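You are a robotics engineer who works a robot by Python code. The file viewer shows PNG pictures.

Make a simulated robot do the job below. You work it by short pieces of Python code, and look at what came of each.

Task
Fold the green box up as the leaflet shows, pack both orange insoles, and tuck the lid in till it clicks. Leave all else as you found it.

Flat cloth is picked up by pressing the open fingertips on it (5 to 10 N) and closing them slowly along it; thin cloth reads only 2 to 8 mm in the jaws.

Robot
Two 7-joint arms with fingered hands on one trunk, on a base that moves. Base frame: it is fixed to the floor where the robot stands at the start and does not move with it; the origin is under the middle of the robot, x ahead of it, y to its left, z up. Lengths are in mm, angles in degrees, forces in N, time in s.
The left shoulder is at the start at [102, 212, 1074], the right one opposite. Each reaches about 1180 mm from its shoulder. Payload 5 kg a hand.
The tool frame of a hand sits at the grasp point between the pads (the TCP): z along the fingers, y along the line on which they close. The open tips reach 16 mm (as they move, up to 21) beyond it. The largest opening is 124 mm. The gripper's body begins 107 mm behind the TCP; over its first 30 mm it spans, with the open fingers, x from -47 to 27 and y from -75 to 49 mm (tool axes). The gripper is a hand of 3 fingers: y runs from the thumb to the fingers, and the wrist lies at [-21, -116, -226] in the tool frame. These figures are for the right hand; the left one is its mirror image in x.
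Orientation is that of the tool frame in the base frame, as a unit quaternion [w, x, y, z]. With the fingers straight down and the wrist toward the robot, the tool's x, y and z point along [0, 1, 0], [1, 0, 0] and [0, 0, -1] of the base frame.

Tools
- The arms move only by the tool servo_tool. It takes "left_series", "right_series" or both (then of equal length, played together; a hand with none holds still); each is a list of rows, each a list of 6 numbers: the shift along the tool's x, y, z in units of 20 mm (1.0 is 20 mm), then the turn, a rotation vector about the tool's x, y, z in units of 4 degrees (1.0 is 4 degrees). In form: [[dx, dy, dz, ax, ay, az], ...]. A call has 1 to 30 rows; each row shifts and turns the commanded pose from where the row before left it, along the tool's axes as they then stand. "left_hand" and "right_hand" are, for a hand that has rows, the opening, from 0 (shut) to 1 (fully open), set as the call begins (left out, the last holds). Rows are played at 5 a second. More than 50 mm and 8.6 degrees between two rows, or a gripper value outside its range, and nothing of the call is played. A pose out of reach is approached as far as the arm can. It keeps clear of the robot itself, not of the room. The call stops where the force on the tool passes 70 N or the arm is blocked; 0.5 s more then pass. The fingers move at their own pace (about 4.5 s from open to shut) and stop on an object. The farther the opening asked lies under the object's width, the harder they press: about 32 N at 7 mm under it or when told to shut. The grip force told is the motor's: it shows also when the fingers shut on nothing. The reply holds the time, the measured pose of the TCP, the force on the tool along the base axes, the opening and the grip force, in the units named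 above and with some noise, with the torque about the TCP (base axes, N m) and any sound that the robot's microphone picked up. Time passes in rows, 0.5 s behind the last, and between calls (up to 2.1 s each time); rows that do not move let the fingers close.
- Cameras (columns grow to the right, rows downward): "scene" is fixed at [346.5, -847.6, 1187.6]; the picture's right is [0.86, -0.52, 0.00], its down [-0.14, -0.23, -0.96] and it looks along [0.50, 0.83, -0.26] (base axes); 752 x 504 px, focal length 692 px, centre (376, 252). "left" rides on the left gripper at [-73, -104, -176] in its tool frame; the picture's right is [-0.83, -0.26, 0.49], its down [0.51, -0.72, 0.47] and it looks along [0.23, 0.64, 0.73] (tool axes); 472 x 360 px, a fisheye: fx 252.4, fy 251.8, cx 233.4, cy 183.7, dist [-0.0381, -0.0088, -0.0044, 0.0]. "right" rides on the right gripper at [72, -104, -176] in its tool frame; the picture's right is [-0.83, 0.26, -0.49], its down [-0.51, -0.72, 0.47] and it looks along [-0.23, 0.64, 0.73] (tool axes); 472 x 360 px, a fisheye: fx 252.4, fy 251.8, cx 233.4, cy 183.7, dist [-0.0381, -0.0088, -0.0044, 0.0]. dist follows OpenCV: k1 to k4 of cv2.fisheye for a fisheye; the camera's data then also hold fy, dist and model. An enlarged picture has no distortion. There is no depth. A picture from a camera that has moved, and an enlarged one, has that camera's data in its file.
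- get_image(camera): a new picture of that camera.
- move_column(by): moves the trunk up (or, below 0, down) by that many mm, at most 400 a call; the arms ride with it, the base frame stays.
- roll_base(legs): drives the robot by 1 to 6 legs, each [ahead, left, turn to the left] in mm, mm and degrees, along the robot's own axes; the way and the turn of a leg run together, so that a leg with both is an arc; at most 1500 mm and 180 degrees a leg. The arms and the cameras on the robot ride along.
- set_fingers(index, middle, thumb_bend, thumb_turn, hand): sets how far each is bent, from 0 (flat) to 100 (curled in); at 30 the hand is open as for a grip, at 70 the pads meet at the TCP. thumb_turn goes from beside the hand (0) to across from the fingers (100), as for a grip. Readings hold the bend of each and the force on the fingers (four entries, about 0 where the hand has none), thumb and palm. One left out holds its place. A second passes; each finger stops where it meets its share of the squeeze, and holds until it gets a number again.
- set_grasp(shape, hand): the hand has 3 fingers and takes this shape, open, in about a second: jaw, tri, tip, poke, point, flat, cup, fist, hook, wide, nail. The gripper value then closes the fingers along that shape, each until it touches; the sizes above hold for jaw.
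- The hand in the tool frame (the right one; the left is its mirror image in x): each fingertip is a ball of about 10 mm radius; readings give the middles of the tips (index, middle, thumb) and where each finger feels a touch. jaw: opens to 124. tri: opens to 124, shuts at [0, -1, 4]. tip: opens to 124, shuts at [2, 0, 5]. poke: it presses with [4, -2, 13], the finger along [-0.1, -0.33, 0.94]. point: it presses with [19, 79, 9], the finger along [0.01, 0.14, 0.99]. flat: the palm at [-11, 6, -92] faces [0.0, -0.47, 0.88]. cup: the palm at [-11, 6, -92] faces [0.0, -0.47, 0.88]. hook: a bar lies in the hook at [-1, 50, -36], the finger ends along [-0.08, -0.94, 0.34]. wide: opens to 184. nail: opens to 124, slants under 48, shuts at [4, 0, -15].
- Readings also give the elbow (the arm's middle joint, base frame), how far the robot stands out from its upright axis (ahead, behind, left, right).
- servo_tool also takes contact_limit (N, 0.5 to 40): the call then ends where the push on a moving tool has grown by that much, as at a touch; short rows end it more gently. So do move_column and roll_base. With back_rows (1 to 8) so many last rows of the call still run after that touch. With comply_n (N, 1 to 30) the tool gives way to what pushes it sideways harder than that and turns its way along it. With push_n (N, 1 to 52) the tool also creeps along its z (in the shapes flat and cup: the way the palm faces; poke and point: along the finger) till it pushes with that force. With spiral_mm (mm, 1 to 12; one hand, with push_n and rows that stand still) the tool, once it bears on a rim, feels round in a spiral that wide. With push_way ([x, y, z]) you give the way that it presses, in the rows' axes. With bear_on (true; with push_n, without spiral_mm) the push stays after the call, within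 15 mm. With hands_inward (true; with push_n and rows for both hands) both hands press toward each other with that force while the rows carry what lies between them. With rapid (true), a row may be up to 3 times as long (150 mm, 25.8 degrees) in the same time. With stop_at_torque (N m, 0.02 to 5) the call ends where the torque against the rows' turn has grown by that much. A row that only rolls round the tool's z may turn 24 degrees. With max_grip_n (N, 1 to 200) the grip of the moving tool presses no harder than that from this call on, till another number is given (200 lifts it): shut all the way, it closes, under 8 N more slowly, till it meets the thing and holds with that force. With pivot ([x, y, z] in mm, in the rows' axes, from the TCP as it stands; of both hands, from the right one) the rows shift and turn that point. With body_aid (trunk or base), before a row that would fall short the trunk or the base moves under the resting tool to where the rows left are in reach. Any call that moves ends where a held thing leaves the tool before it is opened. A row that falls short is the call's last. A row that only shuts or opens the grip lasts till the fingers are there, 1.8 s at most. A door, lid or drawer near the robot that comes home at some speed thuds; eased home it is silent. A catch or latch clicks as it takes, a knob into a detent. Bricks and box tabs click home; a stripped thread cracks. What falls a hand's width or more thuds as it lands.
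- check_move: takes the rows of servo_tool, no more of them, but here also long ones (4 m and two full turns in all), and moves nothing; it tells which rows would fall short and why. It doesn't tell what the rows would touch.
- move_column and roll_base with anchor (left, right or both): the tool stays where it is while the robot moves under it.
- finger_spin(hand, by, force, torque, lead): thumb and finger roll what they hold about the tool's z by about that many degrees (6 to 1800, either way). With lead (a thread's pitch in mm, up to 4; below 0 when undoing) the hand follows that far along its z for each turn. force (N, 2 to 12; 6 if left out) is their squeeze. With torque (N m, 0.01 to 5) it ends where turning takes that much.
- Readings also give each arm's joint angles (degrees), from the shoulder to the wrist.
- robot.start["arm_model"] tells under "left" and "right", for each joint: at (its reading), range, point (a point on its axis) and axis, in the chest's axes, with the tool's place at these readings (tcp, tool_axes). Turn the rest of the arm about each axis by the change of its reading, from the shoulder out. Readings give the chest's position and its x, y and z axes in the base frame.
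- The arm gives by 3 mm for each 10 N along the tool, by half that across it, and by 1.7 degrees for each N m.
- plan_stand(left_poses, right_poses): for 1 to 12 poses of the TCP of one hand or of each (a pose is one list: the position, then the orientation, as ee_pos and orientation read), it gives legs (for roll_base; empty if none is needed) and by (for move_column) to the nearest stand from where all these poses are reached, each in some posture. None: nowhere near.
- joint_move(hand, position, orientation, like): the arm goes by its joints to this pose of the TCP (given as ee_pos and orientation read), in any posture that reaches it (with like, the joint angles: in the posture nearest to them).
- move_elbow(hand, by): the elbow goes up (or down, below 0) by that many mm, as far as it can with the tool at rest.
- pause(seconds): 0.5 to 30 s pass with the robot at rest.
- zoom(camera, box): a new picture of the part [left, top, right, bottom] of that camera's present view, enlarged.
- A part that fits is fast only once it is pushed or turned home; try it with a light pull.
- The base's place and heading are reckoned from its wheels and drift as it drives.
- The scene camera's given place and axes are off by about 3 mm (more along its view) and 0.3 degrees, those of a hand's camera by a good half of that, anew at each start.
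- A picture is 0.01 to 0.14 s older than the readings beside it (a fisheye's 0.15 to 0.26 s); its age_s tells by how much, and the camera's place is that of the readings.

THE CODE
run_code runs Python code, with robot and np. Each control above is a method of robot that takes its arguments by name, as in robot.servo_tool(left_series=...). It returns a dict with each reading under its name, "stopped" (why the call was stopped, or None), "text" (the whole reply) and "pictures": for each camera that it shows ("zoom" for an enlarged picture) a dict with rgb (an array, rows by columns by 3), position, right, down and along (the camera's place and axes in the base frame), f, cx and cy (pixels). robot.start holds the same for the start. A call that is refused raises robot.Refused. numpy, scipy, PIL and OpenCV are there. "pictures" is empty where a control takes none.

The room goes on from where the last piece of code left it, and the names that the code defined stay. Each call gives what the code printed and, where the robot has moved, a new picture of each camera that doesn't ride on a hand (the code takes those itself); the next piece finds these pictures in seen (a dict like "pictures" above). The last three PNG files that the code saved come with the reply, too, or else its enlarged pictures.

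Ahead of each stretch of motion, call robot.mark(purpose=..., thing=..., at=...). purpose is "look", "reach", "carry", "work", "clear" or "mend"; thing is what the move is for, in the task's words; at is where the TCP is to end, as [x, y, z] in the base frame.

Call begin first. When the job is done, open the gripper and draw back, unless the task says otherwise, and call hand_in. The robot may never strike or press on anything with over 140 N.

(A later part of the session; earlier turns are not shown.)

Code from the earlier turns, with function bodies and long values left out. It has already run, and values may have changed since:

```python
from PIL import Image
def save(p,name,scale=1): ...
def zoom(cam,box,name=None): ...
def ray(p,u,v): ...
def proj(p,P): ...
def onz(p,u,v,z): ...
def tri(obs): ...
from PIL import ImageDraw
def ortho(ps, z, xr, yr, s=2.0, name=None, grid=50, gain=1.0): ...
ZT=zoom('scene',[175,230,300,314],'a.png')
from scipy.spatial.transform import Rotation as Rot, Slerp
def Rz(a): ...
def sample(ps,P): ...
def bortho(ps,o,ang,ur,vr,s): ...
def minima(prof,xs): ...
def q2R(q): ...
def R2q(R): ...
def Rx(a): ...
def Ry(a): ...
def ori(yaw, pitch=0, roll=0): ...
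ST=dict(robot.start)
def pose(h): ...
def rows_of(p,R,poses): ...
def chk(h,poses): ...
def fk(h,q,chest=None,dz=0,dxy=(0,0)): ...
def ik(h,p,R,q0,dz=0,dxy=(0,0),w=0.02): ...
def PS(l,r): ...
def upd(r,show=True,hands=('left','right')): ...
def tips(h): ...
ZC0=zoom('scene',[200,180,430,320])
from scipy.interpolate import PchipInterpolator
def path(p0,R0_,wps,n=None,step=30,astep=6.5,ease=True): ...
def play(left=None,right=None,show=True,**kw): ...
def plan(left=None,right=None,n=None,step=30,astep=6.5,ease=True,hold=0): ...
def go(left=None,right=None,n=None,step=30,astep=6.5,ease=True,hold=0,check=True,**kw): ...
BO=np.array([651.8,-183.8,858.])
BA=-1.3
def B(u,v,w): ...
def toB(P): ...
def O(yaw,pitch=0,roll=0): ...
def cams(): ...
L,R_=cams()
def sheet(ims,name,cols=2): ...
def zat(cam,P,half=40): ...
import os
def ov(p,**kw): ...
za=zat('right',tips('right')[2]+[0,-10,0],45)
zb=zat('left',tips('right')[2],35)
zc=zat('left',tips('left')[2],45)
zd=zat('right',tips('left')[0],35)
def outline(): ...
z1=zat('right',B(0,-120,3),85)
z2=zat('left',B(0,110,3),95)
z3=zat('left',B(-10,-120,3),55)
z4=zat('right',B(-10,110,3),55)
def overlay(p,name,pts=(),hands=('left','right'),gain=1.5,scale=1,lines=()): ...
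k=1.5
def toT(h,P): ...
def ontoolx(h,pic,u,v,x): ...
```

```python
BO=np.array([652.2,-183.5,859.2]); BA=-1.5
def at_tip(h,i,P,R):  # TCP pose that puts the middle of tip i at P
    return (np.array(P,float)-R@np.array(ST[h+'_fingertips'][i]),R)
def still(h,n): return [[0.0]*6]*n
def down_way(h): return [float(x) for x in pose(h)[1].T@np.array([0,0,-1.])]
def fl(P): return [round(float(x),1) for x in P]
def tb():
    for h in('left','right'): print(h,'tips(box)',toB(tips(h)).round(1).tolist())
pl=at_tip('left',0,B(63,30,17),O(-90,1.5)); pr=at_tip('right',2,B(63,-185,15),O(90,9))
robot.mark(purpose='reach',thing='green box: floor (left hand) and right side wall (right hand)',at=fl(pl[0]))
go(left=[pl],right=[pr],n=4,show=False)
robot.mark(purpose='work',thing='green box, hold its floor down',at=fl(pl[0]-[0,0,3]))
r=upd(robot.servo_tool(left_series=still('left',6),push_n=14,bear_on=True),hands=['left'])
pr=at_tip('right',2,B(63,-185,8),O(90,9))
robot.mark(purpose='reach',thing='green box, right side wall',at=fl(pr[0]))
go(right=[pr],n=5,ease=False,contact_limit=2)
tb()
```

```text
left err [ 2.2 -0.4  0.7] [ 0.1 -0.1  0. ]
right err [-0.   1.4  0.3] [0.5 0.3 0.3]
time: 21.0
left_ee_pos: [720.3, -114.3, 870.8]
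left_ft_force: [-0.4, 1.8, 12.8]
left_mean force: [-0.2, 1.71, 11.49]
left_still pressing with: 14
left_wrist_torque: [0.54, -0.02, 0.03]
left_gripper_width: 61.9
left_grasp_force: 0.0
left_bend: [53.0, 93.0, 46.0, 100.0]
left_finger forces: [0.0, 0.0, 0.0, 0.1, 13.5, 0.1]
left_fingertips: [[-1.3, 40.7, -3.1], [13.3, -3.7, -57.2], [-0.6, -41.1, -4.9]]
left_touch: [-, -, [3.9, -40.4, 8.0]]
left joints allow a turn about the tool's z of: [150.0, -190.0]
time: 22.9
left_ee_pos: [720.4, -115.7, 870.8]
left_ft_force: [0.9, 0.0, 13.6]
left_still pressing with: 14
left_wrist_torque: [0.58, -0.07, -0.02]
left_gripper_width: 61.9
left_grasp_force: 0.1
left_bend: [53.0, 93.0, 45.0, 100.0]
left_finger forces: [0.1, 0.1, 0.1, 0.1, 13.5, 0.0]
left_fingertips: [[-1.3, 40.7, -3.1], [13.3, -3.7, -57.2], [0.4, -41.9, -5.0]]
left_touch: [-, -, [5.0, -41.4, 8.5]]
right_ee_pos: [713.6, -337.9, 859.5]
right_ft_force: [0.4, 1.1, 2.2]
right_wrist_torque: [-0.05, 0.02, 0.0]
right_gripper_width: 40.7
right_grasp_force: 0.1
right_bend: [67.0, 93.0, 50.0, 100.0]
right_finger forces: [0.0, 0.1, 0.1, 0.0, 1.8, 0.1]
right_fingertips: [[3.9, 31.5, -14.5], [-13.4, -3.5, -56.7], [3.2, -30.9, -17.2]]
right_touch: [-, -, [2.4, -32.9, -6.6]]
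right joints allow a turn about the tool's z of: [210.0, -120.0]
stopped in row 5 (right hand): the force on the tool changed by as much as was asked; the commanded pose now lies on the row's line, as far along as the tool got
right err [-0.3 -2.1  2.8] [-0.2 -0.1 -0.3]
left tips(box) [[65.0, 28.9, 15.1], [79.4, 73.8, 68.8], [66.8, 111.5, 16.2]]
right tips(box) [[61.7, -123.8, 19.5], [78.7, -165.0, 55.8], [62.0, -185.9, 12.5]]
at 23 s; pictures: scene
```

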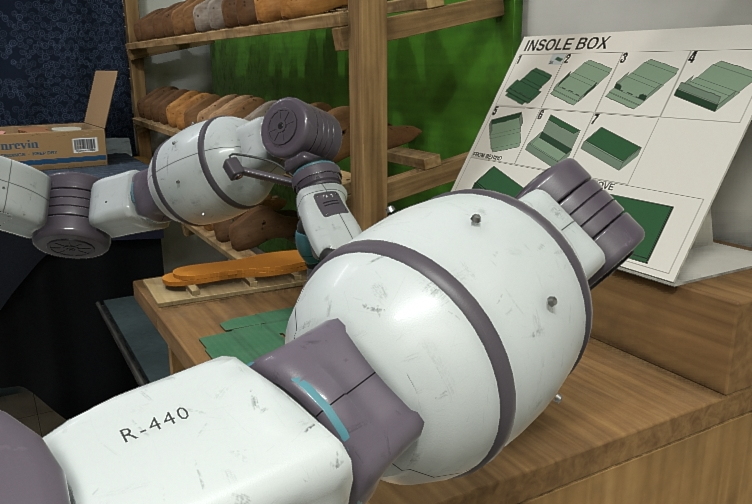

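```python
pr=at_tip('right',2,B(62,-175,12.3),O(90,9))
robot.mark(purpose='work',thing='green box, right side wall',at=fl(pr[0]))
go(right=[pr],n=6,ease=False,contact_limit=4)
tb()
za=zat('right',tips('right')[2]+[0,0,-5],45); zb=zat('left',tips('right')[2]+[0,0,-5],25)
sheet([ov(z,gain=1.8,scale=1.5) for z in(za,zb)],'a.png')
```

```text
time: 24.4
left_ee_pos: [720.6, -115.9, 870.8]
left_ft_force: [1.0, -0.8, 13.2]
left_still pressing with: 14
left_wrist_torque: [0.58, -0.08, -0.06]
left_gripper_width: 61.8
left_grasp_force: 0.1
left_bend: [53.0, 93.0, 45.0, 100.0]
left_finger forces: [0.0, 0.0, 0.0, 0.0, 13.5, 0.0]
left_fingertips: [[-1.3, 40.7, -3.1], [13.3, -3.7, -57.2], [-0.8, -42.1, -5.8]]
left_touch: [-, -, [3.9, -40.4, 8.1]]
right_ee_pos: [713.6, -332.7, 859.0]
right_ft_force: [0.4, 0.4, 0.3]
right_wrist_torque: [-0.05, 0.0, 0.02]
right_gripper_width: 40.8
right_grasp_force: 0.1
right_bend: [67.0, 93.0, 49.0, 100.0]
right_finger forces: [0.0, 0.0, 0.0, 0.1, 1.3, 0.0]
right_fingertips: [[3.9, 31.5, -14.5], [-13.4, -3.5, -56.7], [2.0, -32.3, -16.0]]
right_touch: [-, -, [1.9, -31.8, -4.9]]
right joints allow a turn about the tool's z of: [210.0, -120.0]
stopped in row 5 (right hand): the force on the tool changed by as much as was asked; the commanded pose now lies on the row's line, as far along as the tool got
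right err [-0.1 -5.8 -0.3] [-0.2 -0.1 -0.3]
left tips(box) [[65.1, 28.7, 15.1], [79.6, 73.6, 68.8], [65.9, 111.5, 17.0]]
right tips(box) [[61.5, -118.6, 19.0], [78.5, -159.8, 55.3], [63.1, -181.9, 10.6]]
at 24 s; pictures: scene, a.png
```

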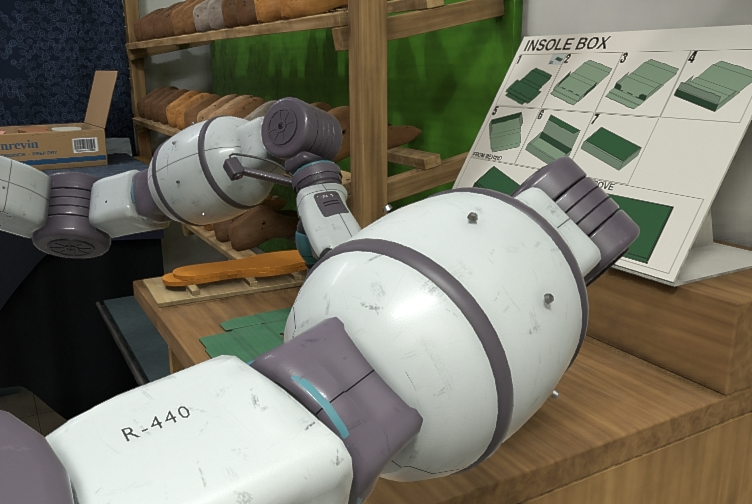

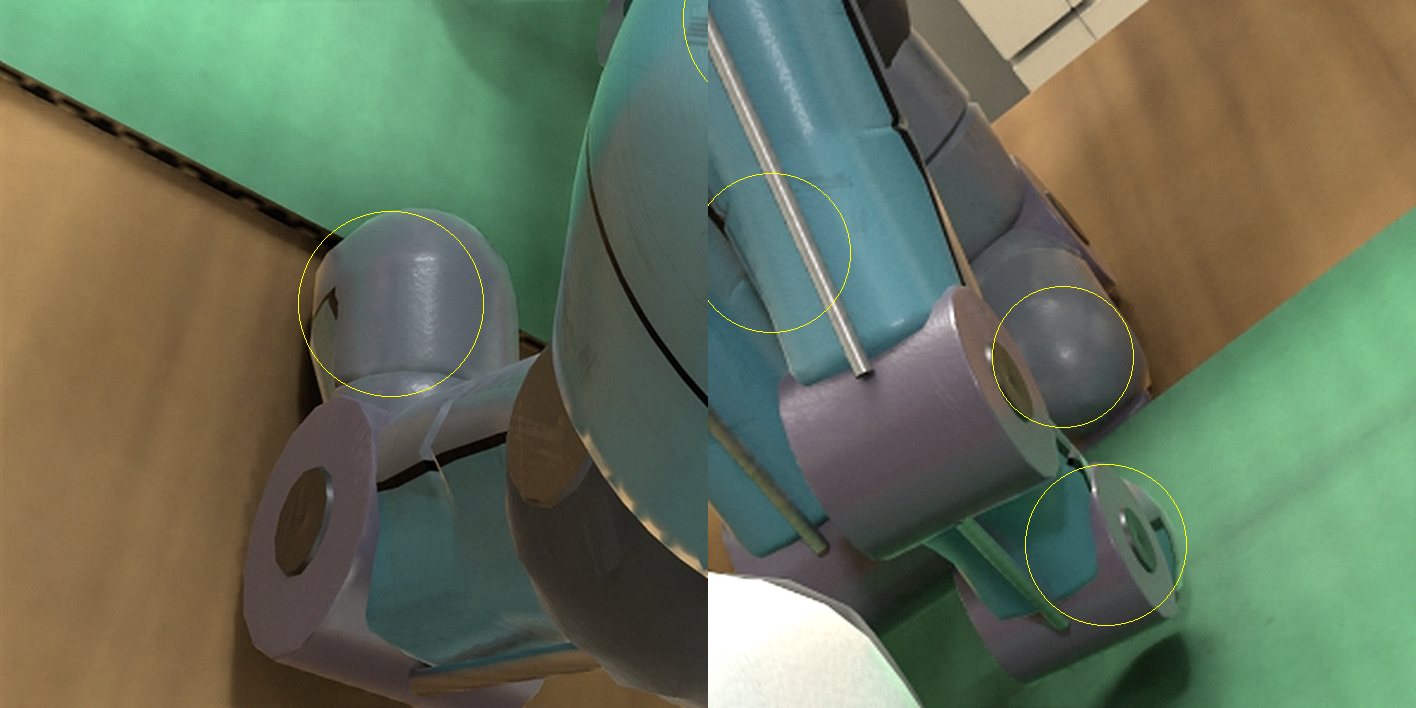

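```python
TH={'right':np.array([2.7,-32.3,-15.7])}
def way(h,d): 
    d=Rz(BA)@np.array(d,float); return [float(x) for x in pose(h)[1].T@(d/np.linalg.norm(d))]
def rel(h,ds):
    p,R=pose(h); return [(p+Rz(BA)@np.array(d,float),R) for d in ds]
S=rel('right',[(0,0,0)]*4+[(0,0.0,1.5),(0,.2,4),(0,.7,7),(0,1.3,10),(0,1.9,12)])
robot.mark(purpose='work',thing='green box, right side wall',at=fl(S[-1][0]))
play(right=S,push_n=6,push_way=way('right',(0,1,0)))
tb()
za=zat('right',tips('right')[2]+[-30,0,-5],70); zb=zat('left',tips('right')[2]+[-30,0,-5],45)
sheet([ov(z,gain=1.8,scale=1.5,lines=[outline()]) for z in(za,zb)],'a.png')
```

```text
time: 26.7
left_ee_pos: [720.0, -115.4, 871.9]
left_ft_force: [1.1, 2.7, 14.7]
left_still pressing with: 14
left_wrist_torque: [0.54, -0.08, 0.02]
left_gripper_width: 61.7
left_grasp_force: 0.0
left_bend: [53.0, 93.0, 45.0, 100.0]
left_finger forces: [0.9, 0.0, 0.1, 0.1, 13.4, 0.0]
left_fingertips: [[-1.3, 40.7, -3.1], [13.3, -3.7, -57.2], [-0.8, -42.1, -5.8]]
left_touch: [[-4.9, 41.3, 9.6], -, [3.9, -42.5, 8.7]]
right_ee_pos: [714.4, -332.3, 870.4]
right_ft_force: [0.2, -7.4, -2.2]
right_wrist_torque: [0.04, 0.0, -0.01]
right_gripper_width: 40.8
right_grasp_force: 0.1
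right_bend: [67.0, 93.0, 48.0, 100.0]
right_finger forces: [0.0, 0.0, 0.0, 0.0, 7.5, 0.1]
right_fingertips: [[3.9, 31.5, -14.5], [-13.4, -3.5, -56.7], [2.8, -33.1, -15.9]]
right_touch: [-, -, [-2.6, -25.7, -5.2]]
right joints allow a turn about the tool's z of: [210.0, -120.0]
right err [ 0.8 -1.5 -0.6] [-0.1 -0.1  0.3]
left tips(box) [[64.6, 29.2, 16.2], [79.0, 74.1, 69.9], [65.2, 112.0, 18.1]]
right tips(box) [[62.1, -118.2, 30.3], [79.2, -159.2, 66.8], [63.2, -182.2, 21.9]]
at 27 s; pictures: scene, a.png
```

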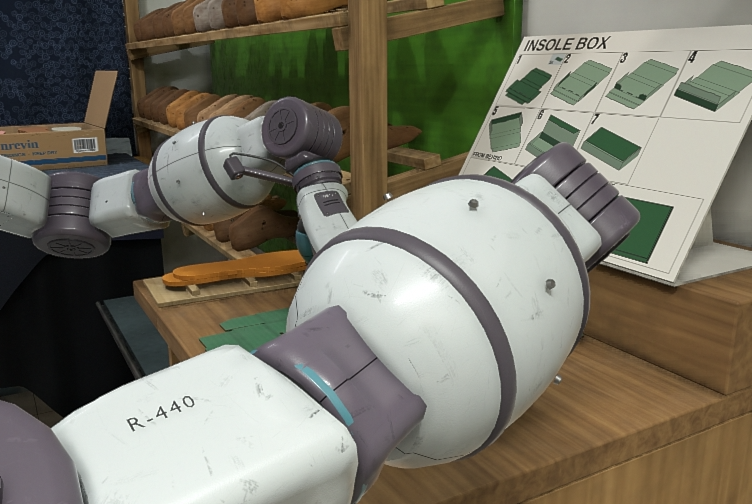

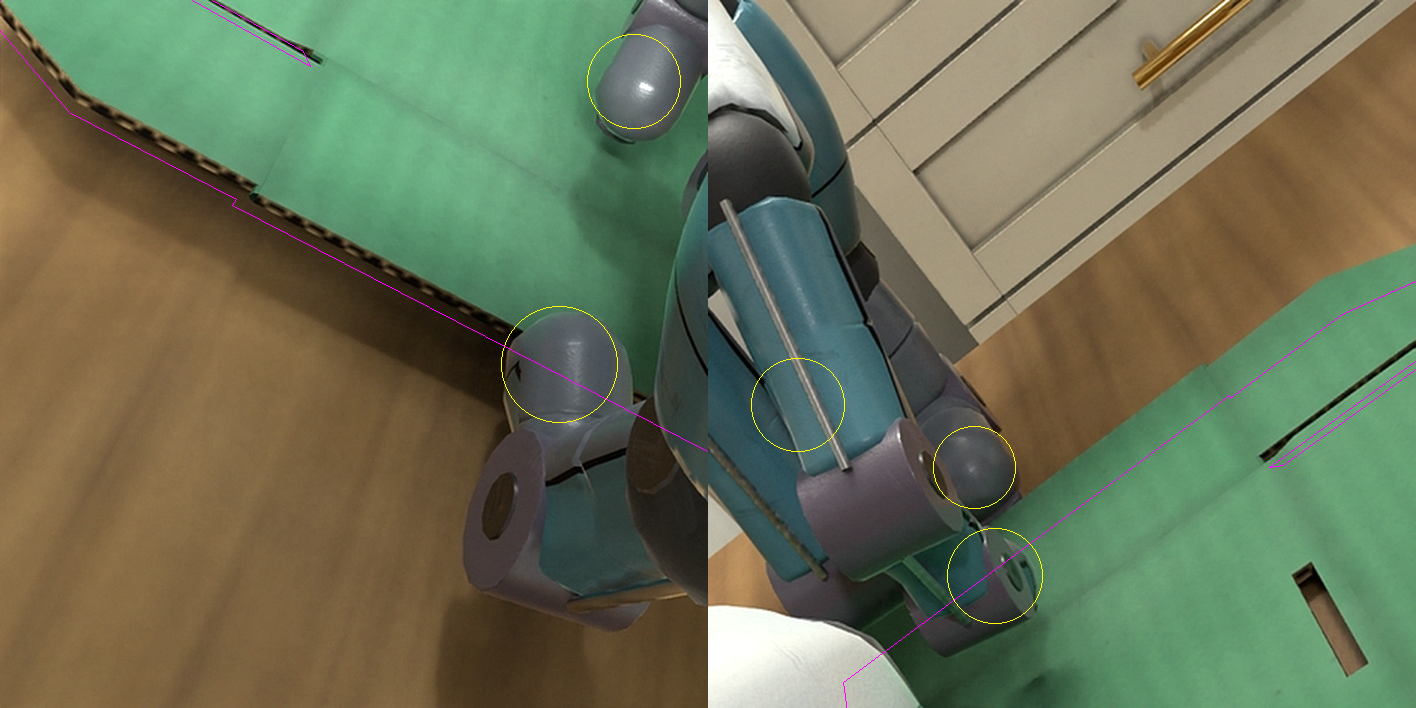

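```python
c_=lambda a:np.cos(np.radians(a)); s_=lambda a:np.sin(np.radians(a))
def arc_side(h,a0,angs,r=41):
    sg=1 if h=='right' else -1
    return rel(h,[(0,sg*r*(c_(a0)-c_(a)),r*(s_(a)-s_(a0))) for a in angs])
def brief(h):
    p,R=pose(h); print(h,'t',ST['time'],'tcp',toB(p).round(1),'F',ST[h+'_ft_force'],'ff',ST[h+'_finger forces'],'tips',toB(tips(h)).round(1).tolist(),'stopped',ST.get('stopped'))
S=arc_side('right',14.7,[17,21,25,29,33,36])
robot.mark(purpose='work',thing='green box, right side wall',at=fl(S[-1][0]))
r=play(right=S,push_n=8,push_way=way('right',(0,c_(25),-s_(25))),show=False); brief('right'); brief('left'); print(r.get('right_touch'))
if ST['right_finger forces'][4]>3:
    S=arc_side('right',36,[40,45,50,55,60,64])
    robot.mark(purpose='work',thing='green box, right side wall',at=fl(S[-1][0]))
    r=play(right=S,push_n=8,push_way=way('right',(0,c_(50),-s_(50))),show=False); brief('right'); brief('left'); print(r.get('right_touch'))
za=zat('right',B(30,-150,20),70); zb=zat('left',B(30,-150,20),45)
sheet([ov(z,gain=1.8,scale=1.5,lines=[outline()]) for z in(za,zb)],'a.png')
```

```text
right err [-0.4  6.  -0.5] [0.1 0.1 0.2]
right t 28.2 tcp [  65.5 -134.6   24.4] F [0.1, -0.1, -0.4] ff [0.0, 0.0, 0.0, 0.0, 0.0, 0.0] tips [[61.5, -105.7, 43.6], [78.9, -146.7, 79.9], [62.1, -166.7, 36.2]] stopped None
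left t 28.2 tcp [65.5 72.4 12. ] F [-0.3, 2.7, 12.9] ff [0.1, 0.0, 0.0, 0.0, 13.8, 0.0] tips [[64.2, 31.8, 15.5], [78.5, 76.7, 69.2], [64.7, 114.6, 17.4]] stopped None
None
at 28 s; pictures: scene, a.png
```

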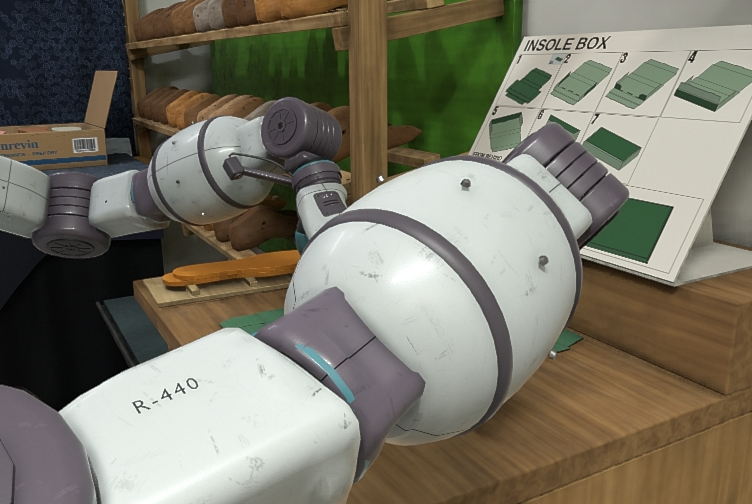

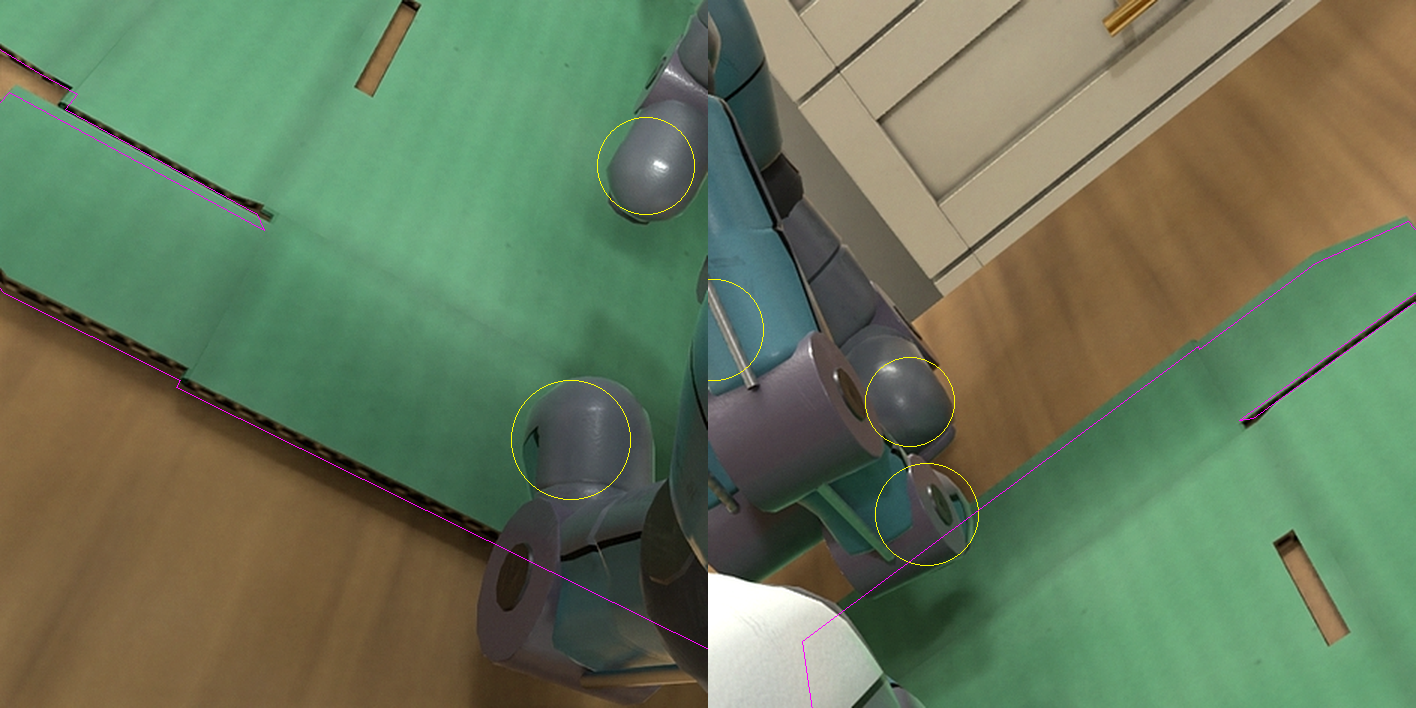

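```python
for ob in([(za,187/k,368/k),(zb,(1201-708)/k,343/k)],[(za,182/k,377/k),(zb,(1194-708)/k,338/k)],[(za,272/k,212/k),(zb,(1247-708)/k,428/k)],[(za,11/k,86/k),(zb,(1416-708)/k,226/k)]):
    X,e=tri(ob); print(toB(X).round(1),e)
z1=zat('right',B(-10,-140,3),50); z2=zat('left',B(0,110,3),95); z3=zat('left',B(-10,-140,3),35); z4=zat('right',B(-10,110,3),55)
sheet([ov(z,lines=[outline()],scale=1.5) for z in(z1,z2,z3,z4)],'b.png')
```

```text
[   2.2 -169.     4.9] [0.4, 0.4]
[   2.6 -171.2    5.7] [0.0, 0.0]
[   2.2 -130.6    3.2] [0.0, 0.0]
[ -48.3 -140.3   12.3] [0.0, 0.0]
at 28 s; pictures: b.png
```

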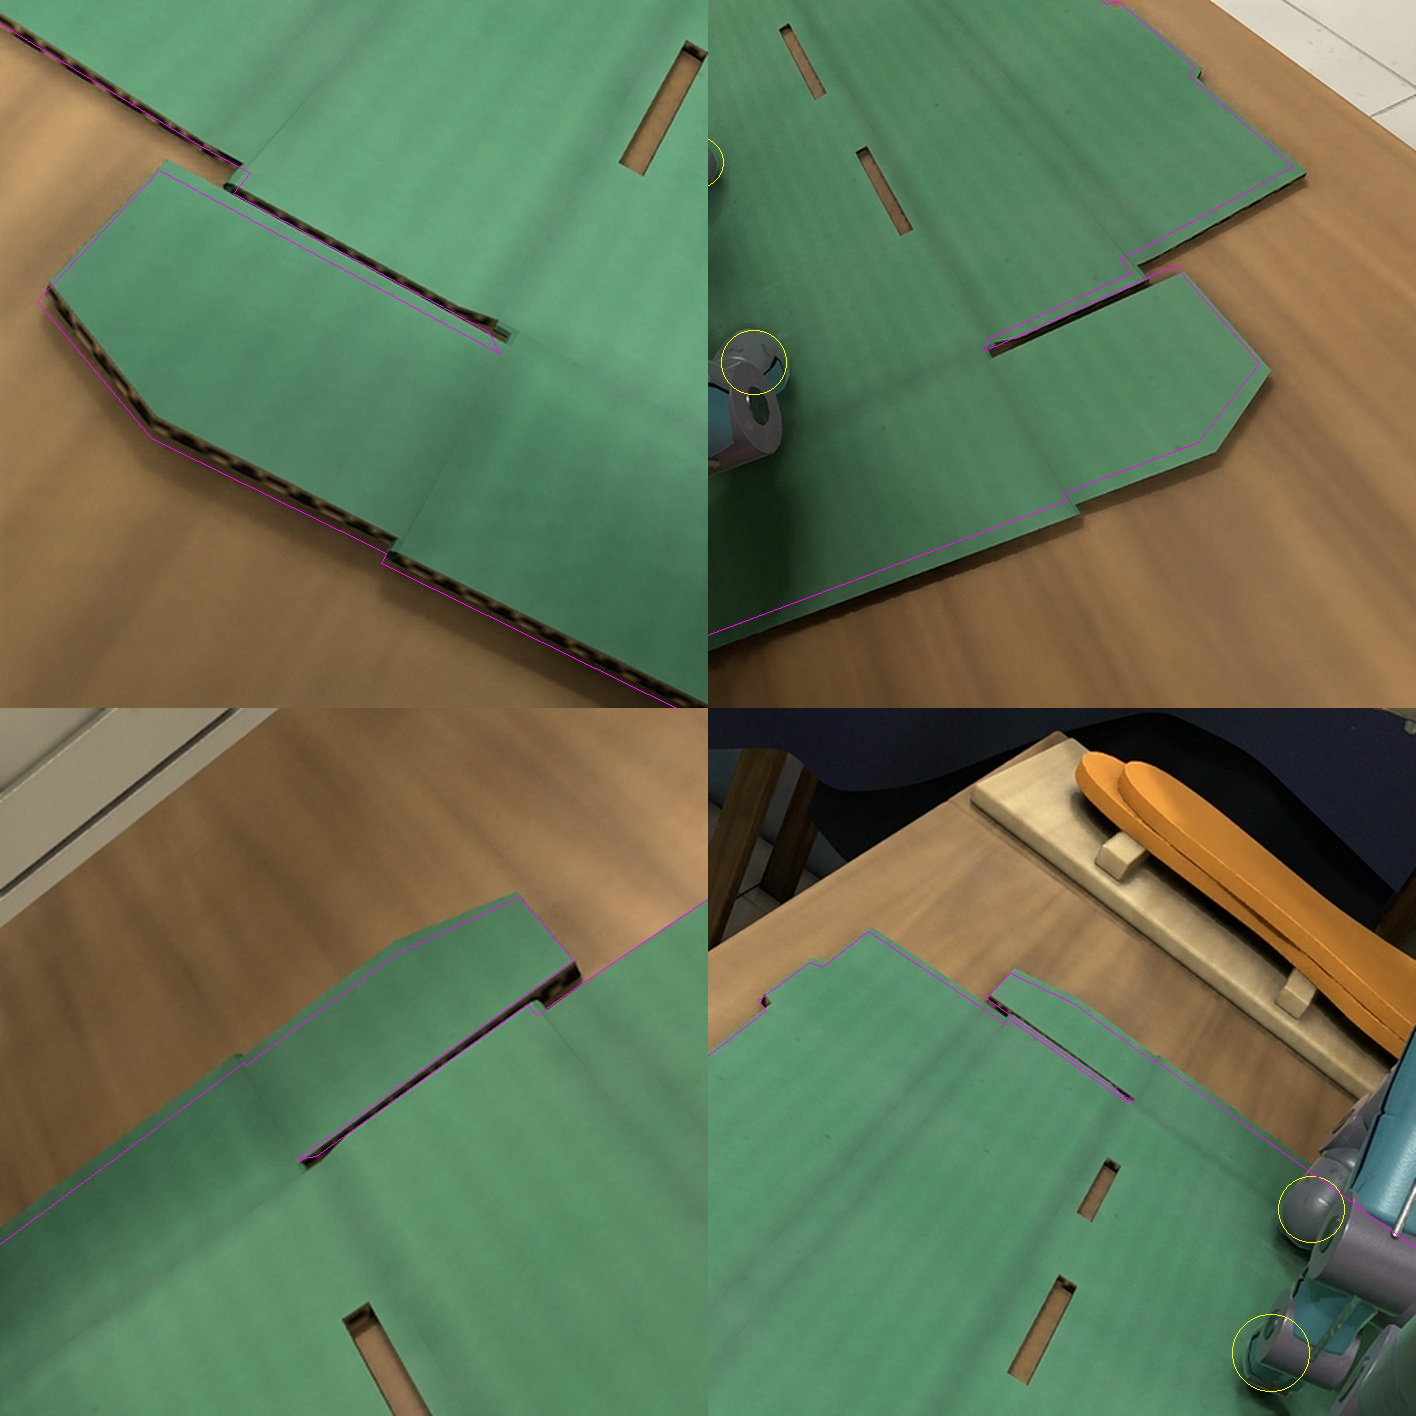

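```python
BO=B(-0.3,2,0)
Rr=O(90,9)
robot.mark(purpose='mend',thing='green box, right side wall',at=fl(B(65,-151,0.2)))
go(right=[(B(65,-151,10),Rr),(B(65,-151,0.2),Rr)],n=5,show=False); brief('right')
p,R=pose('right')
ds=[(0,1.5,0),(0,3,0),(0,3,0),(0,3,0)]+[(0,3+41*(1-c_(a)),41*s_(a)) for a in(3,8,14,20,26,31)]
S=rel('right',ds)
robot.mark(purpose='work',thing='green box, right side wall',at=fl(S[-1][0]))
r=play(right=S,push_n=5,push_way=way('right',(0,1,0)),show=False); brief('right'); brief('left'); print(r.get('right_touch'))
za=zat('right',B(30,-150,20),70); zb=zat('left',B(30,-150,20),45)
sheet([ov(z,gain=1.8,scale=1.5,lines=[outline()]) for z in(za,zb)],'a.png')
```

```text
right err [ 0.8  0.9 -0. ] [-0.   0.3 -0.4]
right t 30.4 tcp [  65.8 -150.     0.2] F [-0.2, 0.0, 1.8] ff [0.0, 0.0, 0.0, 0.0, 1.3, 0.0] tips [[62.2, -121.1, 19.4], [79.4, -162.4, 55.6], [62.8, -183.1, 12.0]] stopped None
right err [ 0.6 -2.7 -1.1] [0. 0. 0.]
right t 32.9 tcp [  66.4 -143.8   20.2] F [-1.4, -6.8, -1.9] ff [0.0, 0.0, 0.0, 0.0, 7.7, 0.0] tips [[62.8, -114.9, 39.4], [80.0, -156.2, 75.6], [63.3, -178.8, 30.4]] stopped None
left t 32.9 tcp [66.  68.9 12.1] F [0.2, 5.5, 15.5] ff [3.1, 0.0, 0.0, 0.0, 13.0, 0.0] tips [[66.2, 29.0, 15.0], [78.8, 73.4, 69.3], [64.6, 110.4, 16.0]] stopped None
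[None, None, [1.7, -24.6, -6.6]]
at 33 s; pictures: scene, a.png
```

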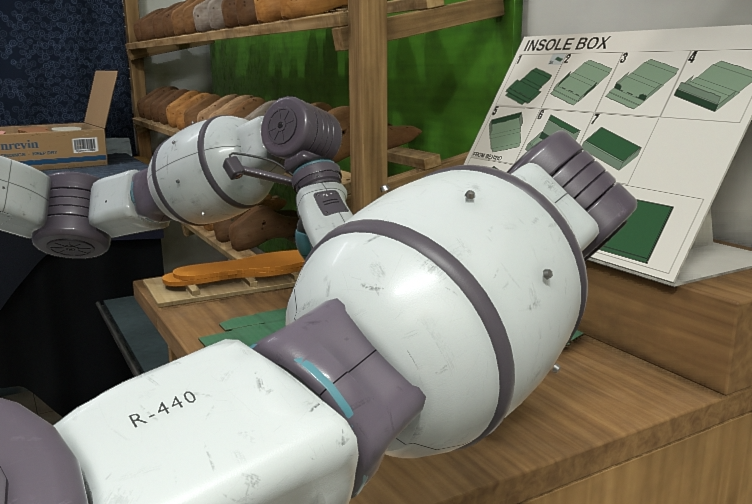

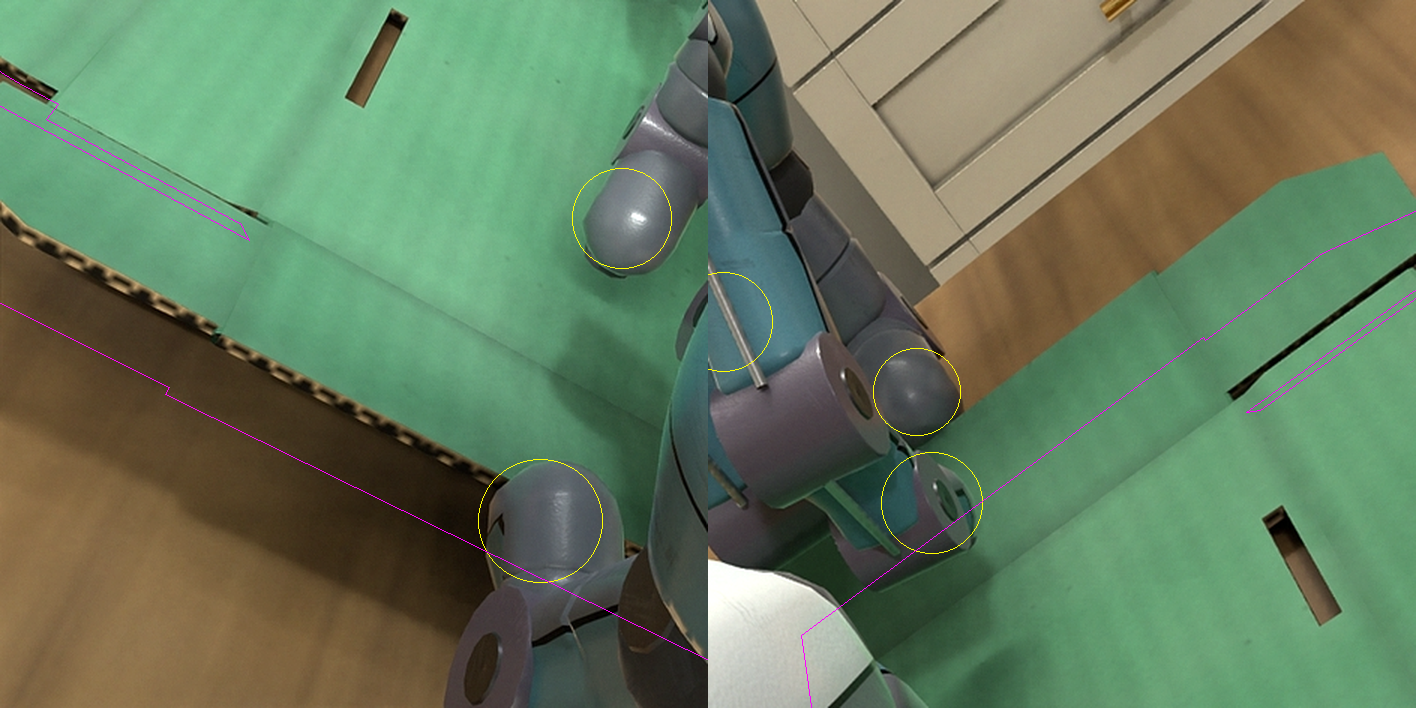

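```python
def edge(a,r=40.6): return np.array([0,-131.4-r*c_(a),1.5+r*s_(a)])
e0=np.array([0,-169.5,22])
S=rel('right',[(0,2.5,1)]+[edge(a)-e0 for a in(38,45,52,58)])
robot.mark(purpose='work',thing='green box, right side wall',at=fl(S[-1][0]))
r=play(right=S,push_n=4,push_way=way('right',(0,c_(40),-s_(40))),show=False); brief('right'); brief('left'); print(r.get('right_touch'))
if ST['right_finger forces'][4]>2:
    S=rel('right',[edge(a)-edge(58) for a in(63,71,79,87,93)])
    robot.mark(purpose='work',thing='green box, right side wall',at=fl(S[-1][0]))
    r=play(right=S,push_n=3,push_way=way('right',(0,c_(75),-s_(75))),show=False); brief('right'); brief('left'); print(r.get('right_touch'))
za=zat('right',B(30,-130,20),70); zb=zat('left',B(30,-130,20),45)
sheet([ov(z,gain=1.8,scale=1.5,lines=[outline()]) for z in(za,zb)],'a.png')
```

```text
right err [-0.6 -0.9  0.6] [0. 0. 0.]
right t 34.4 tcp [  65.8 -128.1   34.7] F [0.4, -3.6, -0.6] ff [0.0, 0.0, 0.0, 0.1, 4.3, 0.1] tips [[62.2, -99.2, 53.9], [79.4, -140.5, 90.1], [63.0, -160.2, 46.6]] stopped None
left t 34.4 tcp [66.3 68.7 11.6] F [-0.6, 3.6, 13.6] ff [1.2, 0.0, 0.0, 0.0, 12.9, 0.1] tips [[65.1, 27.2, 14.8], [79.2, 73.1, 68.8], [66.3, 110.5, 16.5]] stopped None
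[None, None, [-2.0, -21.7, -7.5]]
right err [ 0.1  2.6 -2.3] [0. 0. 0.]
right t 35.8 tcp [  65.8 -101.9   38.5] F [-0.4, -3.8, 0.1] ff [0.1, 0.0, 0.0, 0.0, 3.0, 0.1] tips [[62.2, -73.0, 57.7], [79.4, -114.3, 93.9], [62.9, -134.7, 49.2]] stopped None
left t 35.8 tcp [65.6 68.7 12.2] F [-0.5, 3.1, 14.1] ff [0.0, 0.0, 0.0, 0.1, 14.1, 0.0] tips [[64.6, 28.7, 15.7], [78.4, 72.9, 69.5], [65.0, 110.5, 17.2]] stopped None
[None, None, [-1.6, -22.7, -5.7]]
at 36 s; pictures: scene, a.png
```

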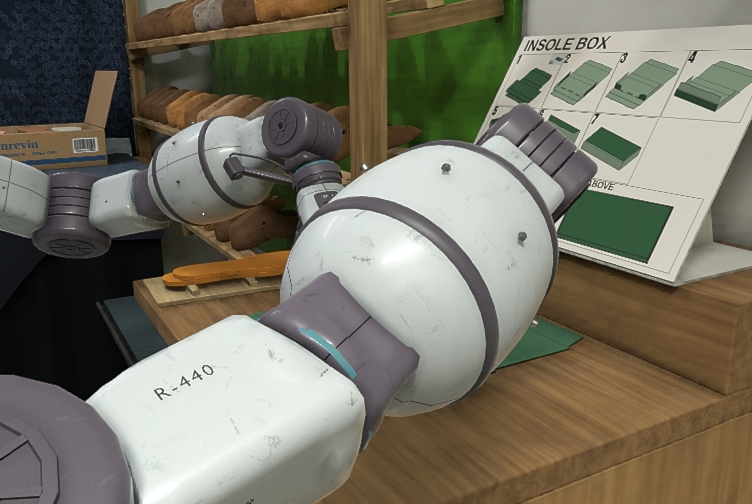

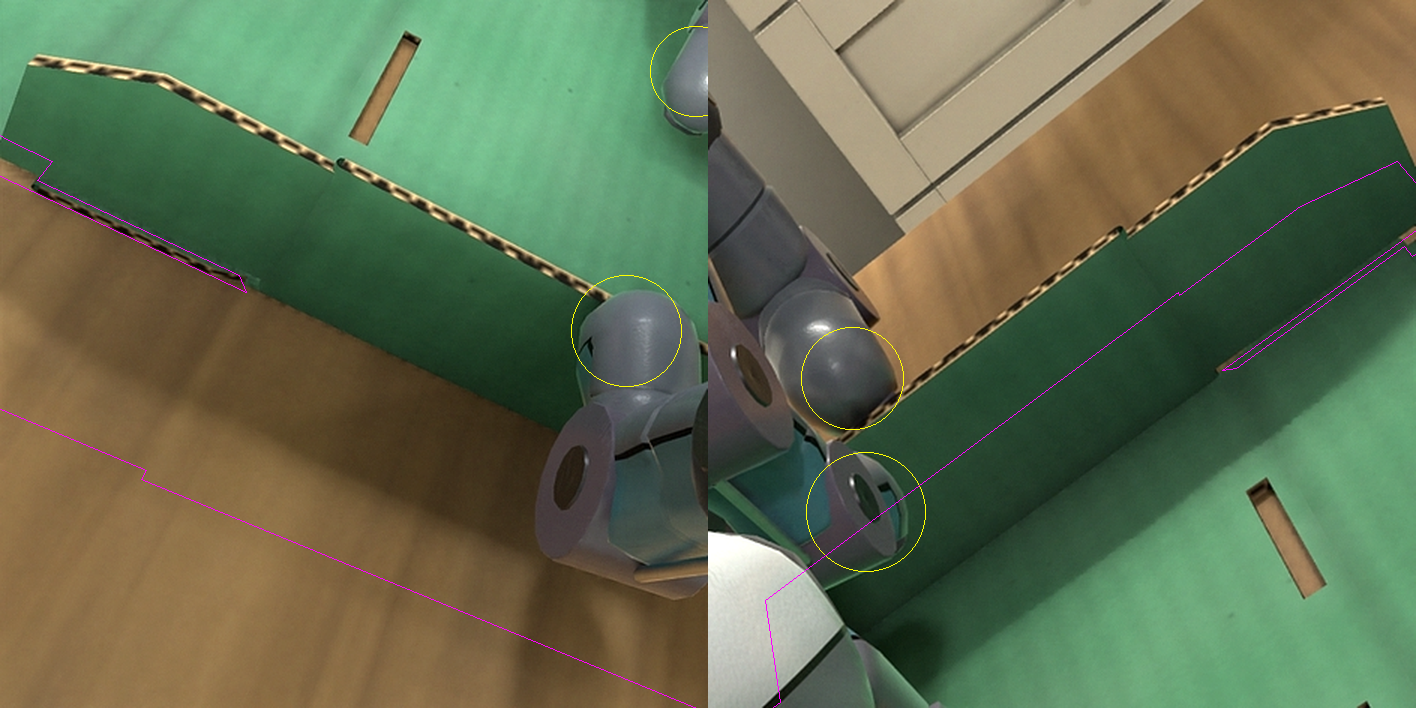

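```python
X,e=tri([(za,341/k,161/k),(zb,(1121-708)/k,230/k)]); b=toB(X); print(b.round(1),e)
X2,e=tri([(za,257/k,283/k),(zb,(1217-708)/k,371/k)]); print(toB(X2).round(1),e)
a0=np.degrees(np.arctan2(b[2]-1.5,-131.4-b[1])); print('angle',a0)
ds=[edge(a,r)-edge(a0) for a,r in((a0+4,40.3),(108,39.9),(113,39.6),(113,39.6),(106,40),(96,40.5),(86,41.5),(80,43))]
S=rel('right',ds)
robot.mark(purpose='work',thing='green box, right side wall',at=fl(S[-1][0]))
r=play(right=S,show=False); brief('right'); brief('left')
za=zat('right',B(20,-130,20),70); zb=zat('left',B(20,-130,20),45)
def wall_lines(sg,a=90): 
    e=edge(a); return [B(2.8,sg*131.4,1.5),B(2.8,-sg*e[1],e[2]),B(123.5,-sg*e[1],e[2]),B(123.5,sg*131.4,1.5)]
sheet([ov(z,gain=1.8,scale=1.5,lines=[wall_lines(-1)]) for z in(za,zb)],'a.png')
```

```text
[   4.2 -126.7   44. ] [0.2, 0.2]
[   3.7 -133.2    4.7] [0.0, 0.0]
angle 96.25528197331802
right err [ 1.2 -0.9 -0.7] [ 0.1 -0.1  0.1]
right t 37.9 tcp [  67.1 -114.7   39.8] F [-1.0, 0.1, 0.3] ff [0.0, 0.0, 0.0, 0.0, 1.0, 0.0] tips [[63.4, -85.8, 59.1], [80.5, -127.2, 95.2], [64.9, -148.1, 51.4]] stopped None
left t 37.9 tcp [65.4 69.7 13.4] F [0.4, 4.1, 14.8] ff [0.0, 0.0, 0.0, 0.0, 13.8, 0.0] tips [[64.4, 29.7, 16.9], [78.3, 73.9, 70.7], [64.8, 110.8, 17.7]] stopped None
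at 38 s; pictures: scene, a.png
```

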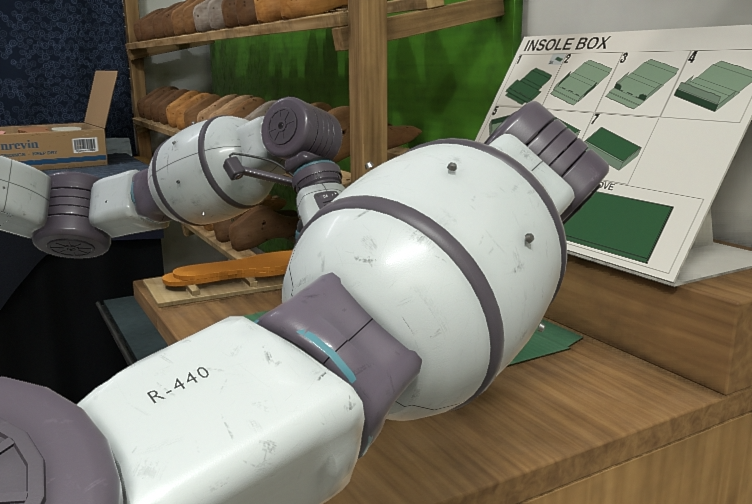

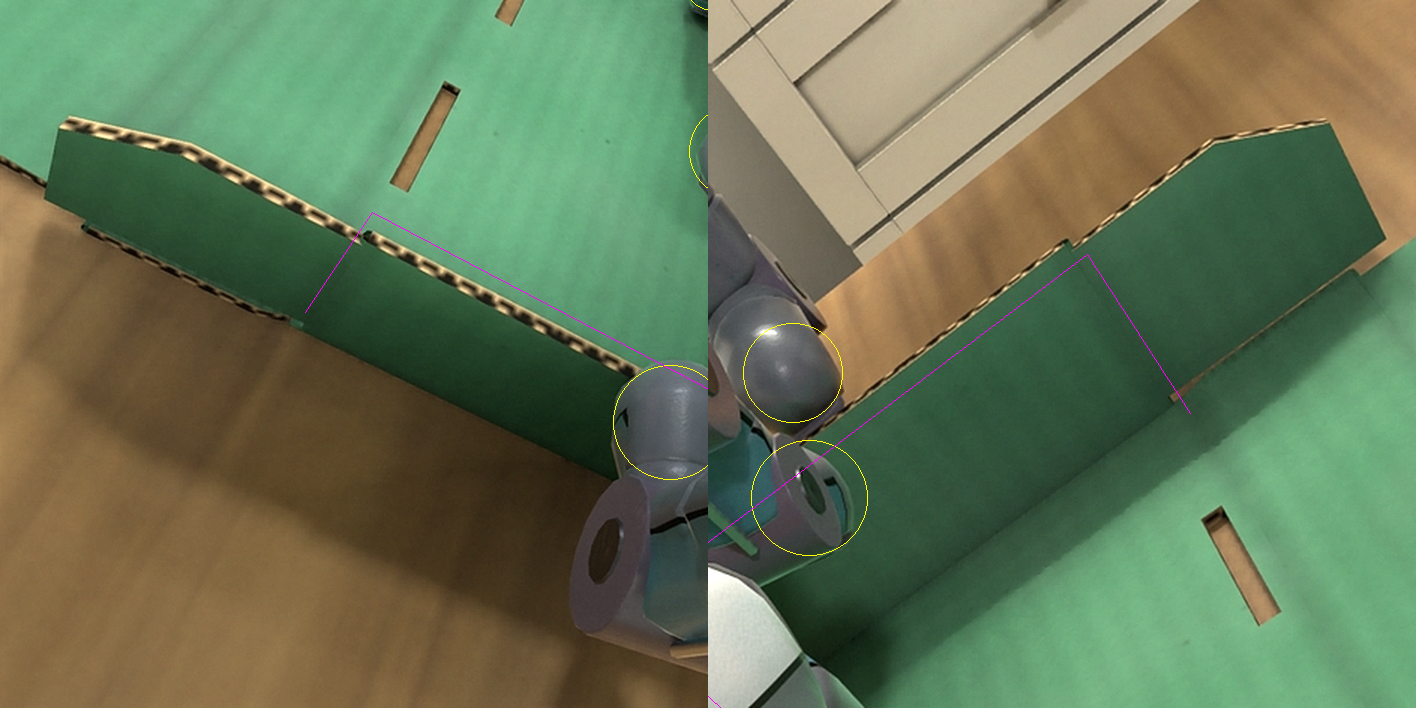

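```python
X,e=tri([(za,368/k,234/k),(zb,(1066-708)/k,241/k)]); b=toB(X); print(b.round(1),e)
zc=zat('right',tips('left')[0]+[0,-10,25],35); zd=zat('left',tips('right')[0]+[0,10,20],45)
sheet([ov(z,gain=1.8,scale=1.5) for z in(zc,zd)],'a.png')
```

```text
[   4.4 -137.1   43.9] [0.6, 0.6]
at 38 s; pictures: a.png
```

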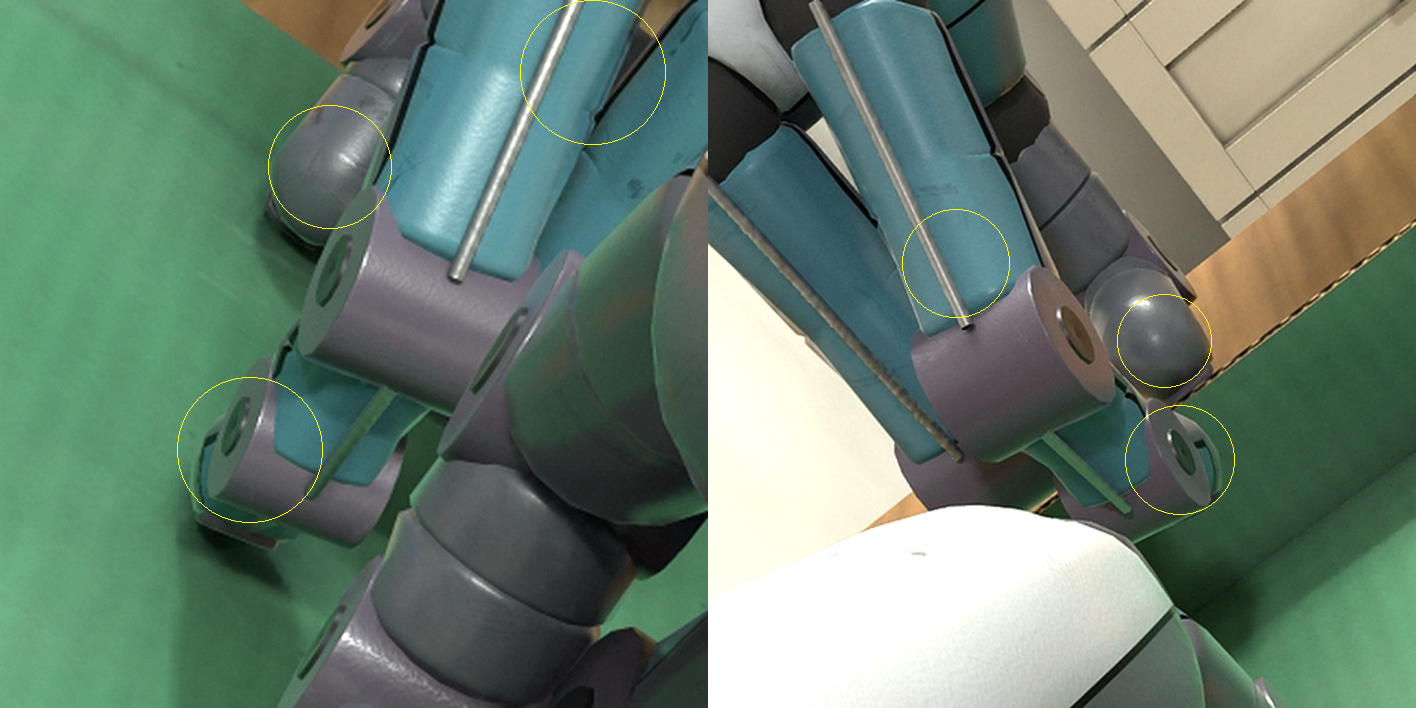

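```python
X,e=tri([(zc,500/k,350/k),(zd,(1076-708)/k,336/k)]); print('R PIP',toT('right',X).round(1),toB(X).round(1),e)
X,e=tri([(zc,322/k,640/k),(zd,(1182-708)/k,452/k)]); print('R DIP',toT('right',X).round(1),toB(X).round(1),e)
for x in(-12,-15,-18): print('L PIP',ontoolx('left',zc,333/k,271/k,x),'DIP',ontoolx('left',zc,236/k,426/k,x))
for y,u,v in((-418,910,270),(-418,690,288)):
    o,d=ray(ZC0,u/k,v/k); P=o+d*(y-o[1])/d[1]; print('mid joints y,z',round(P[0]-572.6,1),round(1030.5-P[2],1))
```

```text
R PIP [ 13.4  65.4 -48.7] [ 54.2 -57.7  98.2] [0.5, 0.5]
R DIP [ 10.4  50.3 -21. ] [ 57.1 -68.2  68.5] [0.5, 0.5]
L PIP [-12.   59.4 -43.7] DIP [-12.   71.2 -25.4]
L PIP [-15.   72.8 -51. ] DIP [-15.   84.  -33.6]
L PIP [-18.   86.1 -58.3] DIP [-18.   96.7 -41.8]
mid joints y,z 41.6 -37.5
mid joints y,z 3.4 -39.5
at 38 s; pictures: none, as the robot has not moved
```

```python
NT={'right':np.array([2.7,-25.5,-5.5]),'left':np.array([-2.7,-25.5,-5.5])}
def nail_pose(h,b,R): return (B(*b)-R@NT[h],R)
def side_pt(sg,a,r,u=63,hw=3.0): return (u,sg*(131.4+r*c_(a)+1.5*s_(a)),hw+r*s_(a)-1.5*c_(a))
p,R=pose('right'); print(toB(p+R@NT['right']))
seq=[(86,38,9),(97,37.5,11),(110,37,14),(123,36,17),(135,35.5,19),(145,35,20),(145,35,20),(145,35,20)]
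S=[nail_pose('right',side_pt(-1,a,r),O(90,pt)) for a,r,pt in seq]
robot.mark(purpose='work',thing='green box, right side wall',at=fl(S[-1][0]))
r=play(right=S,show=False); brief('right'); brief('left'); print(r.get('right_touch'))
za0=zat('right',B(20,-120,20),70); zb0=zat('left',B(20,-120,20),45)
i0=[ov(z,gain=1.8,scale=1.5,lines=[wall_lines(-1,145)]) for z in(za0,zb0)]
seq=[(135,35.5,19),(120,36,17),(105,37,14),(92,38,12),(84,39,11)]
S=[nail_pose('right',side_pt(-1,a,r),O(90,pt)) for a,r,pt in seq]
robot.mark(purpose='clear',thing='green box, right side wall',at=fl(S[-1][0]))
r=play(right=S,show=False); brief('right'); print(r.get('right_touch'))
za=zat('right',B(20,-130,20),70); zb=zat('left',B(20,-130,20),45)
sheet(i0+[ov(z,gain=1.8,scale=1.5,lines=[wall_lines(-1)]) for z in(za,zb)],'a.png')
```

```text
[  64.22758976 -140.72278579   41.2233244 ]
right err [-1.4 -2.1  2.6] [-0.1 -0.1  0.3]
right t 39.6 tcp [ 64.4 -79.8  30.5] F [0.2, -6.5, 4.8] ff [0.0, 0.0, 0.0, 0.1, 7.4, 0.0] tips [[60.3, -55.2, 54.9], [77.8, -102.4, 82.6], [62.0, -115.0, 35.7]] stopped None
left t 39.6 tcp [66.3 68.7 12.4] F [0.5, 3.7, 15.1] ff [0.0, 0.0, 0.1, 0.0, 13.9, 0.0] tips [[65.3, 28.6, 15.9], [79.1, 72.8, 69.7], [65.7, 111.1, 15.6]] stopped None
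[None, None, [-2.9, -23.9, -5.8]]
right err [ 0.5  2.4 -2.9] [ 0.  -0.1 -0.3]
right t 41.1 tcp [  66.1 -108.5   38.2] F [0.4, 0.2, -0.3] ff [0.1, 0.1, 0.1, 0.0, 0.6, 0.1] tips [[62.4, -80.3, 58.5], [79.4, -122.9, 93.2], [62.8, -143.1, 47.5]] stopped None
[None, None, [-1.3, -24.3, -5.8]]
at 41 s; pictures: scene, a.png
```

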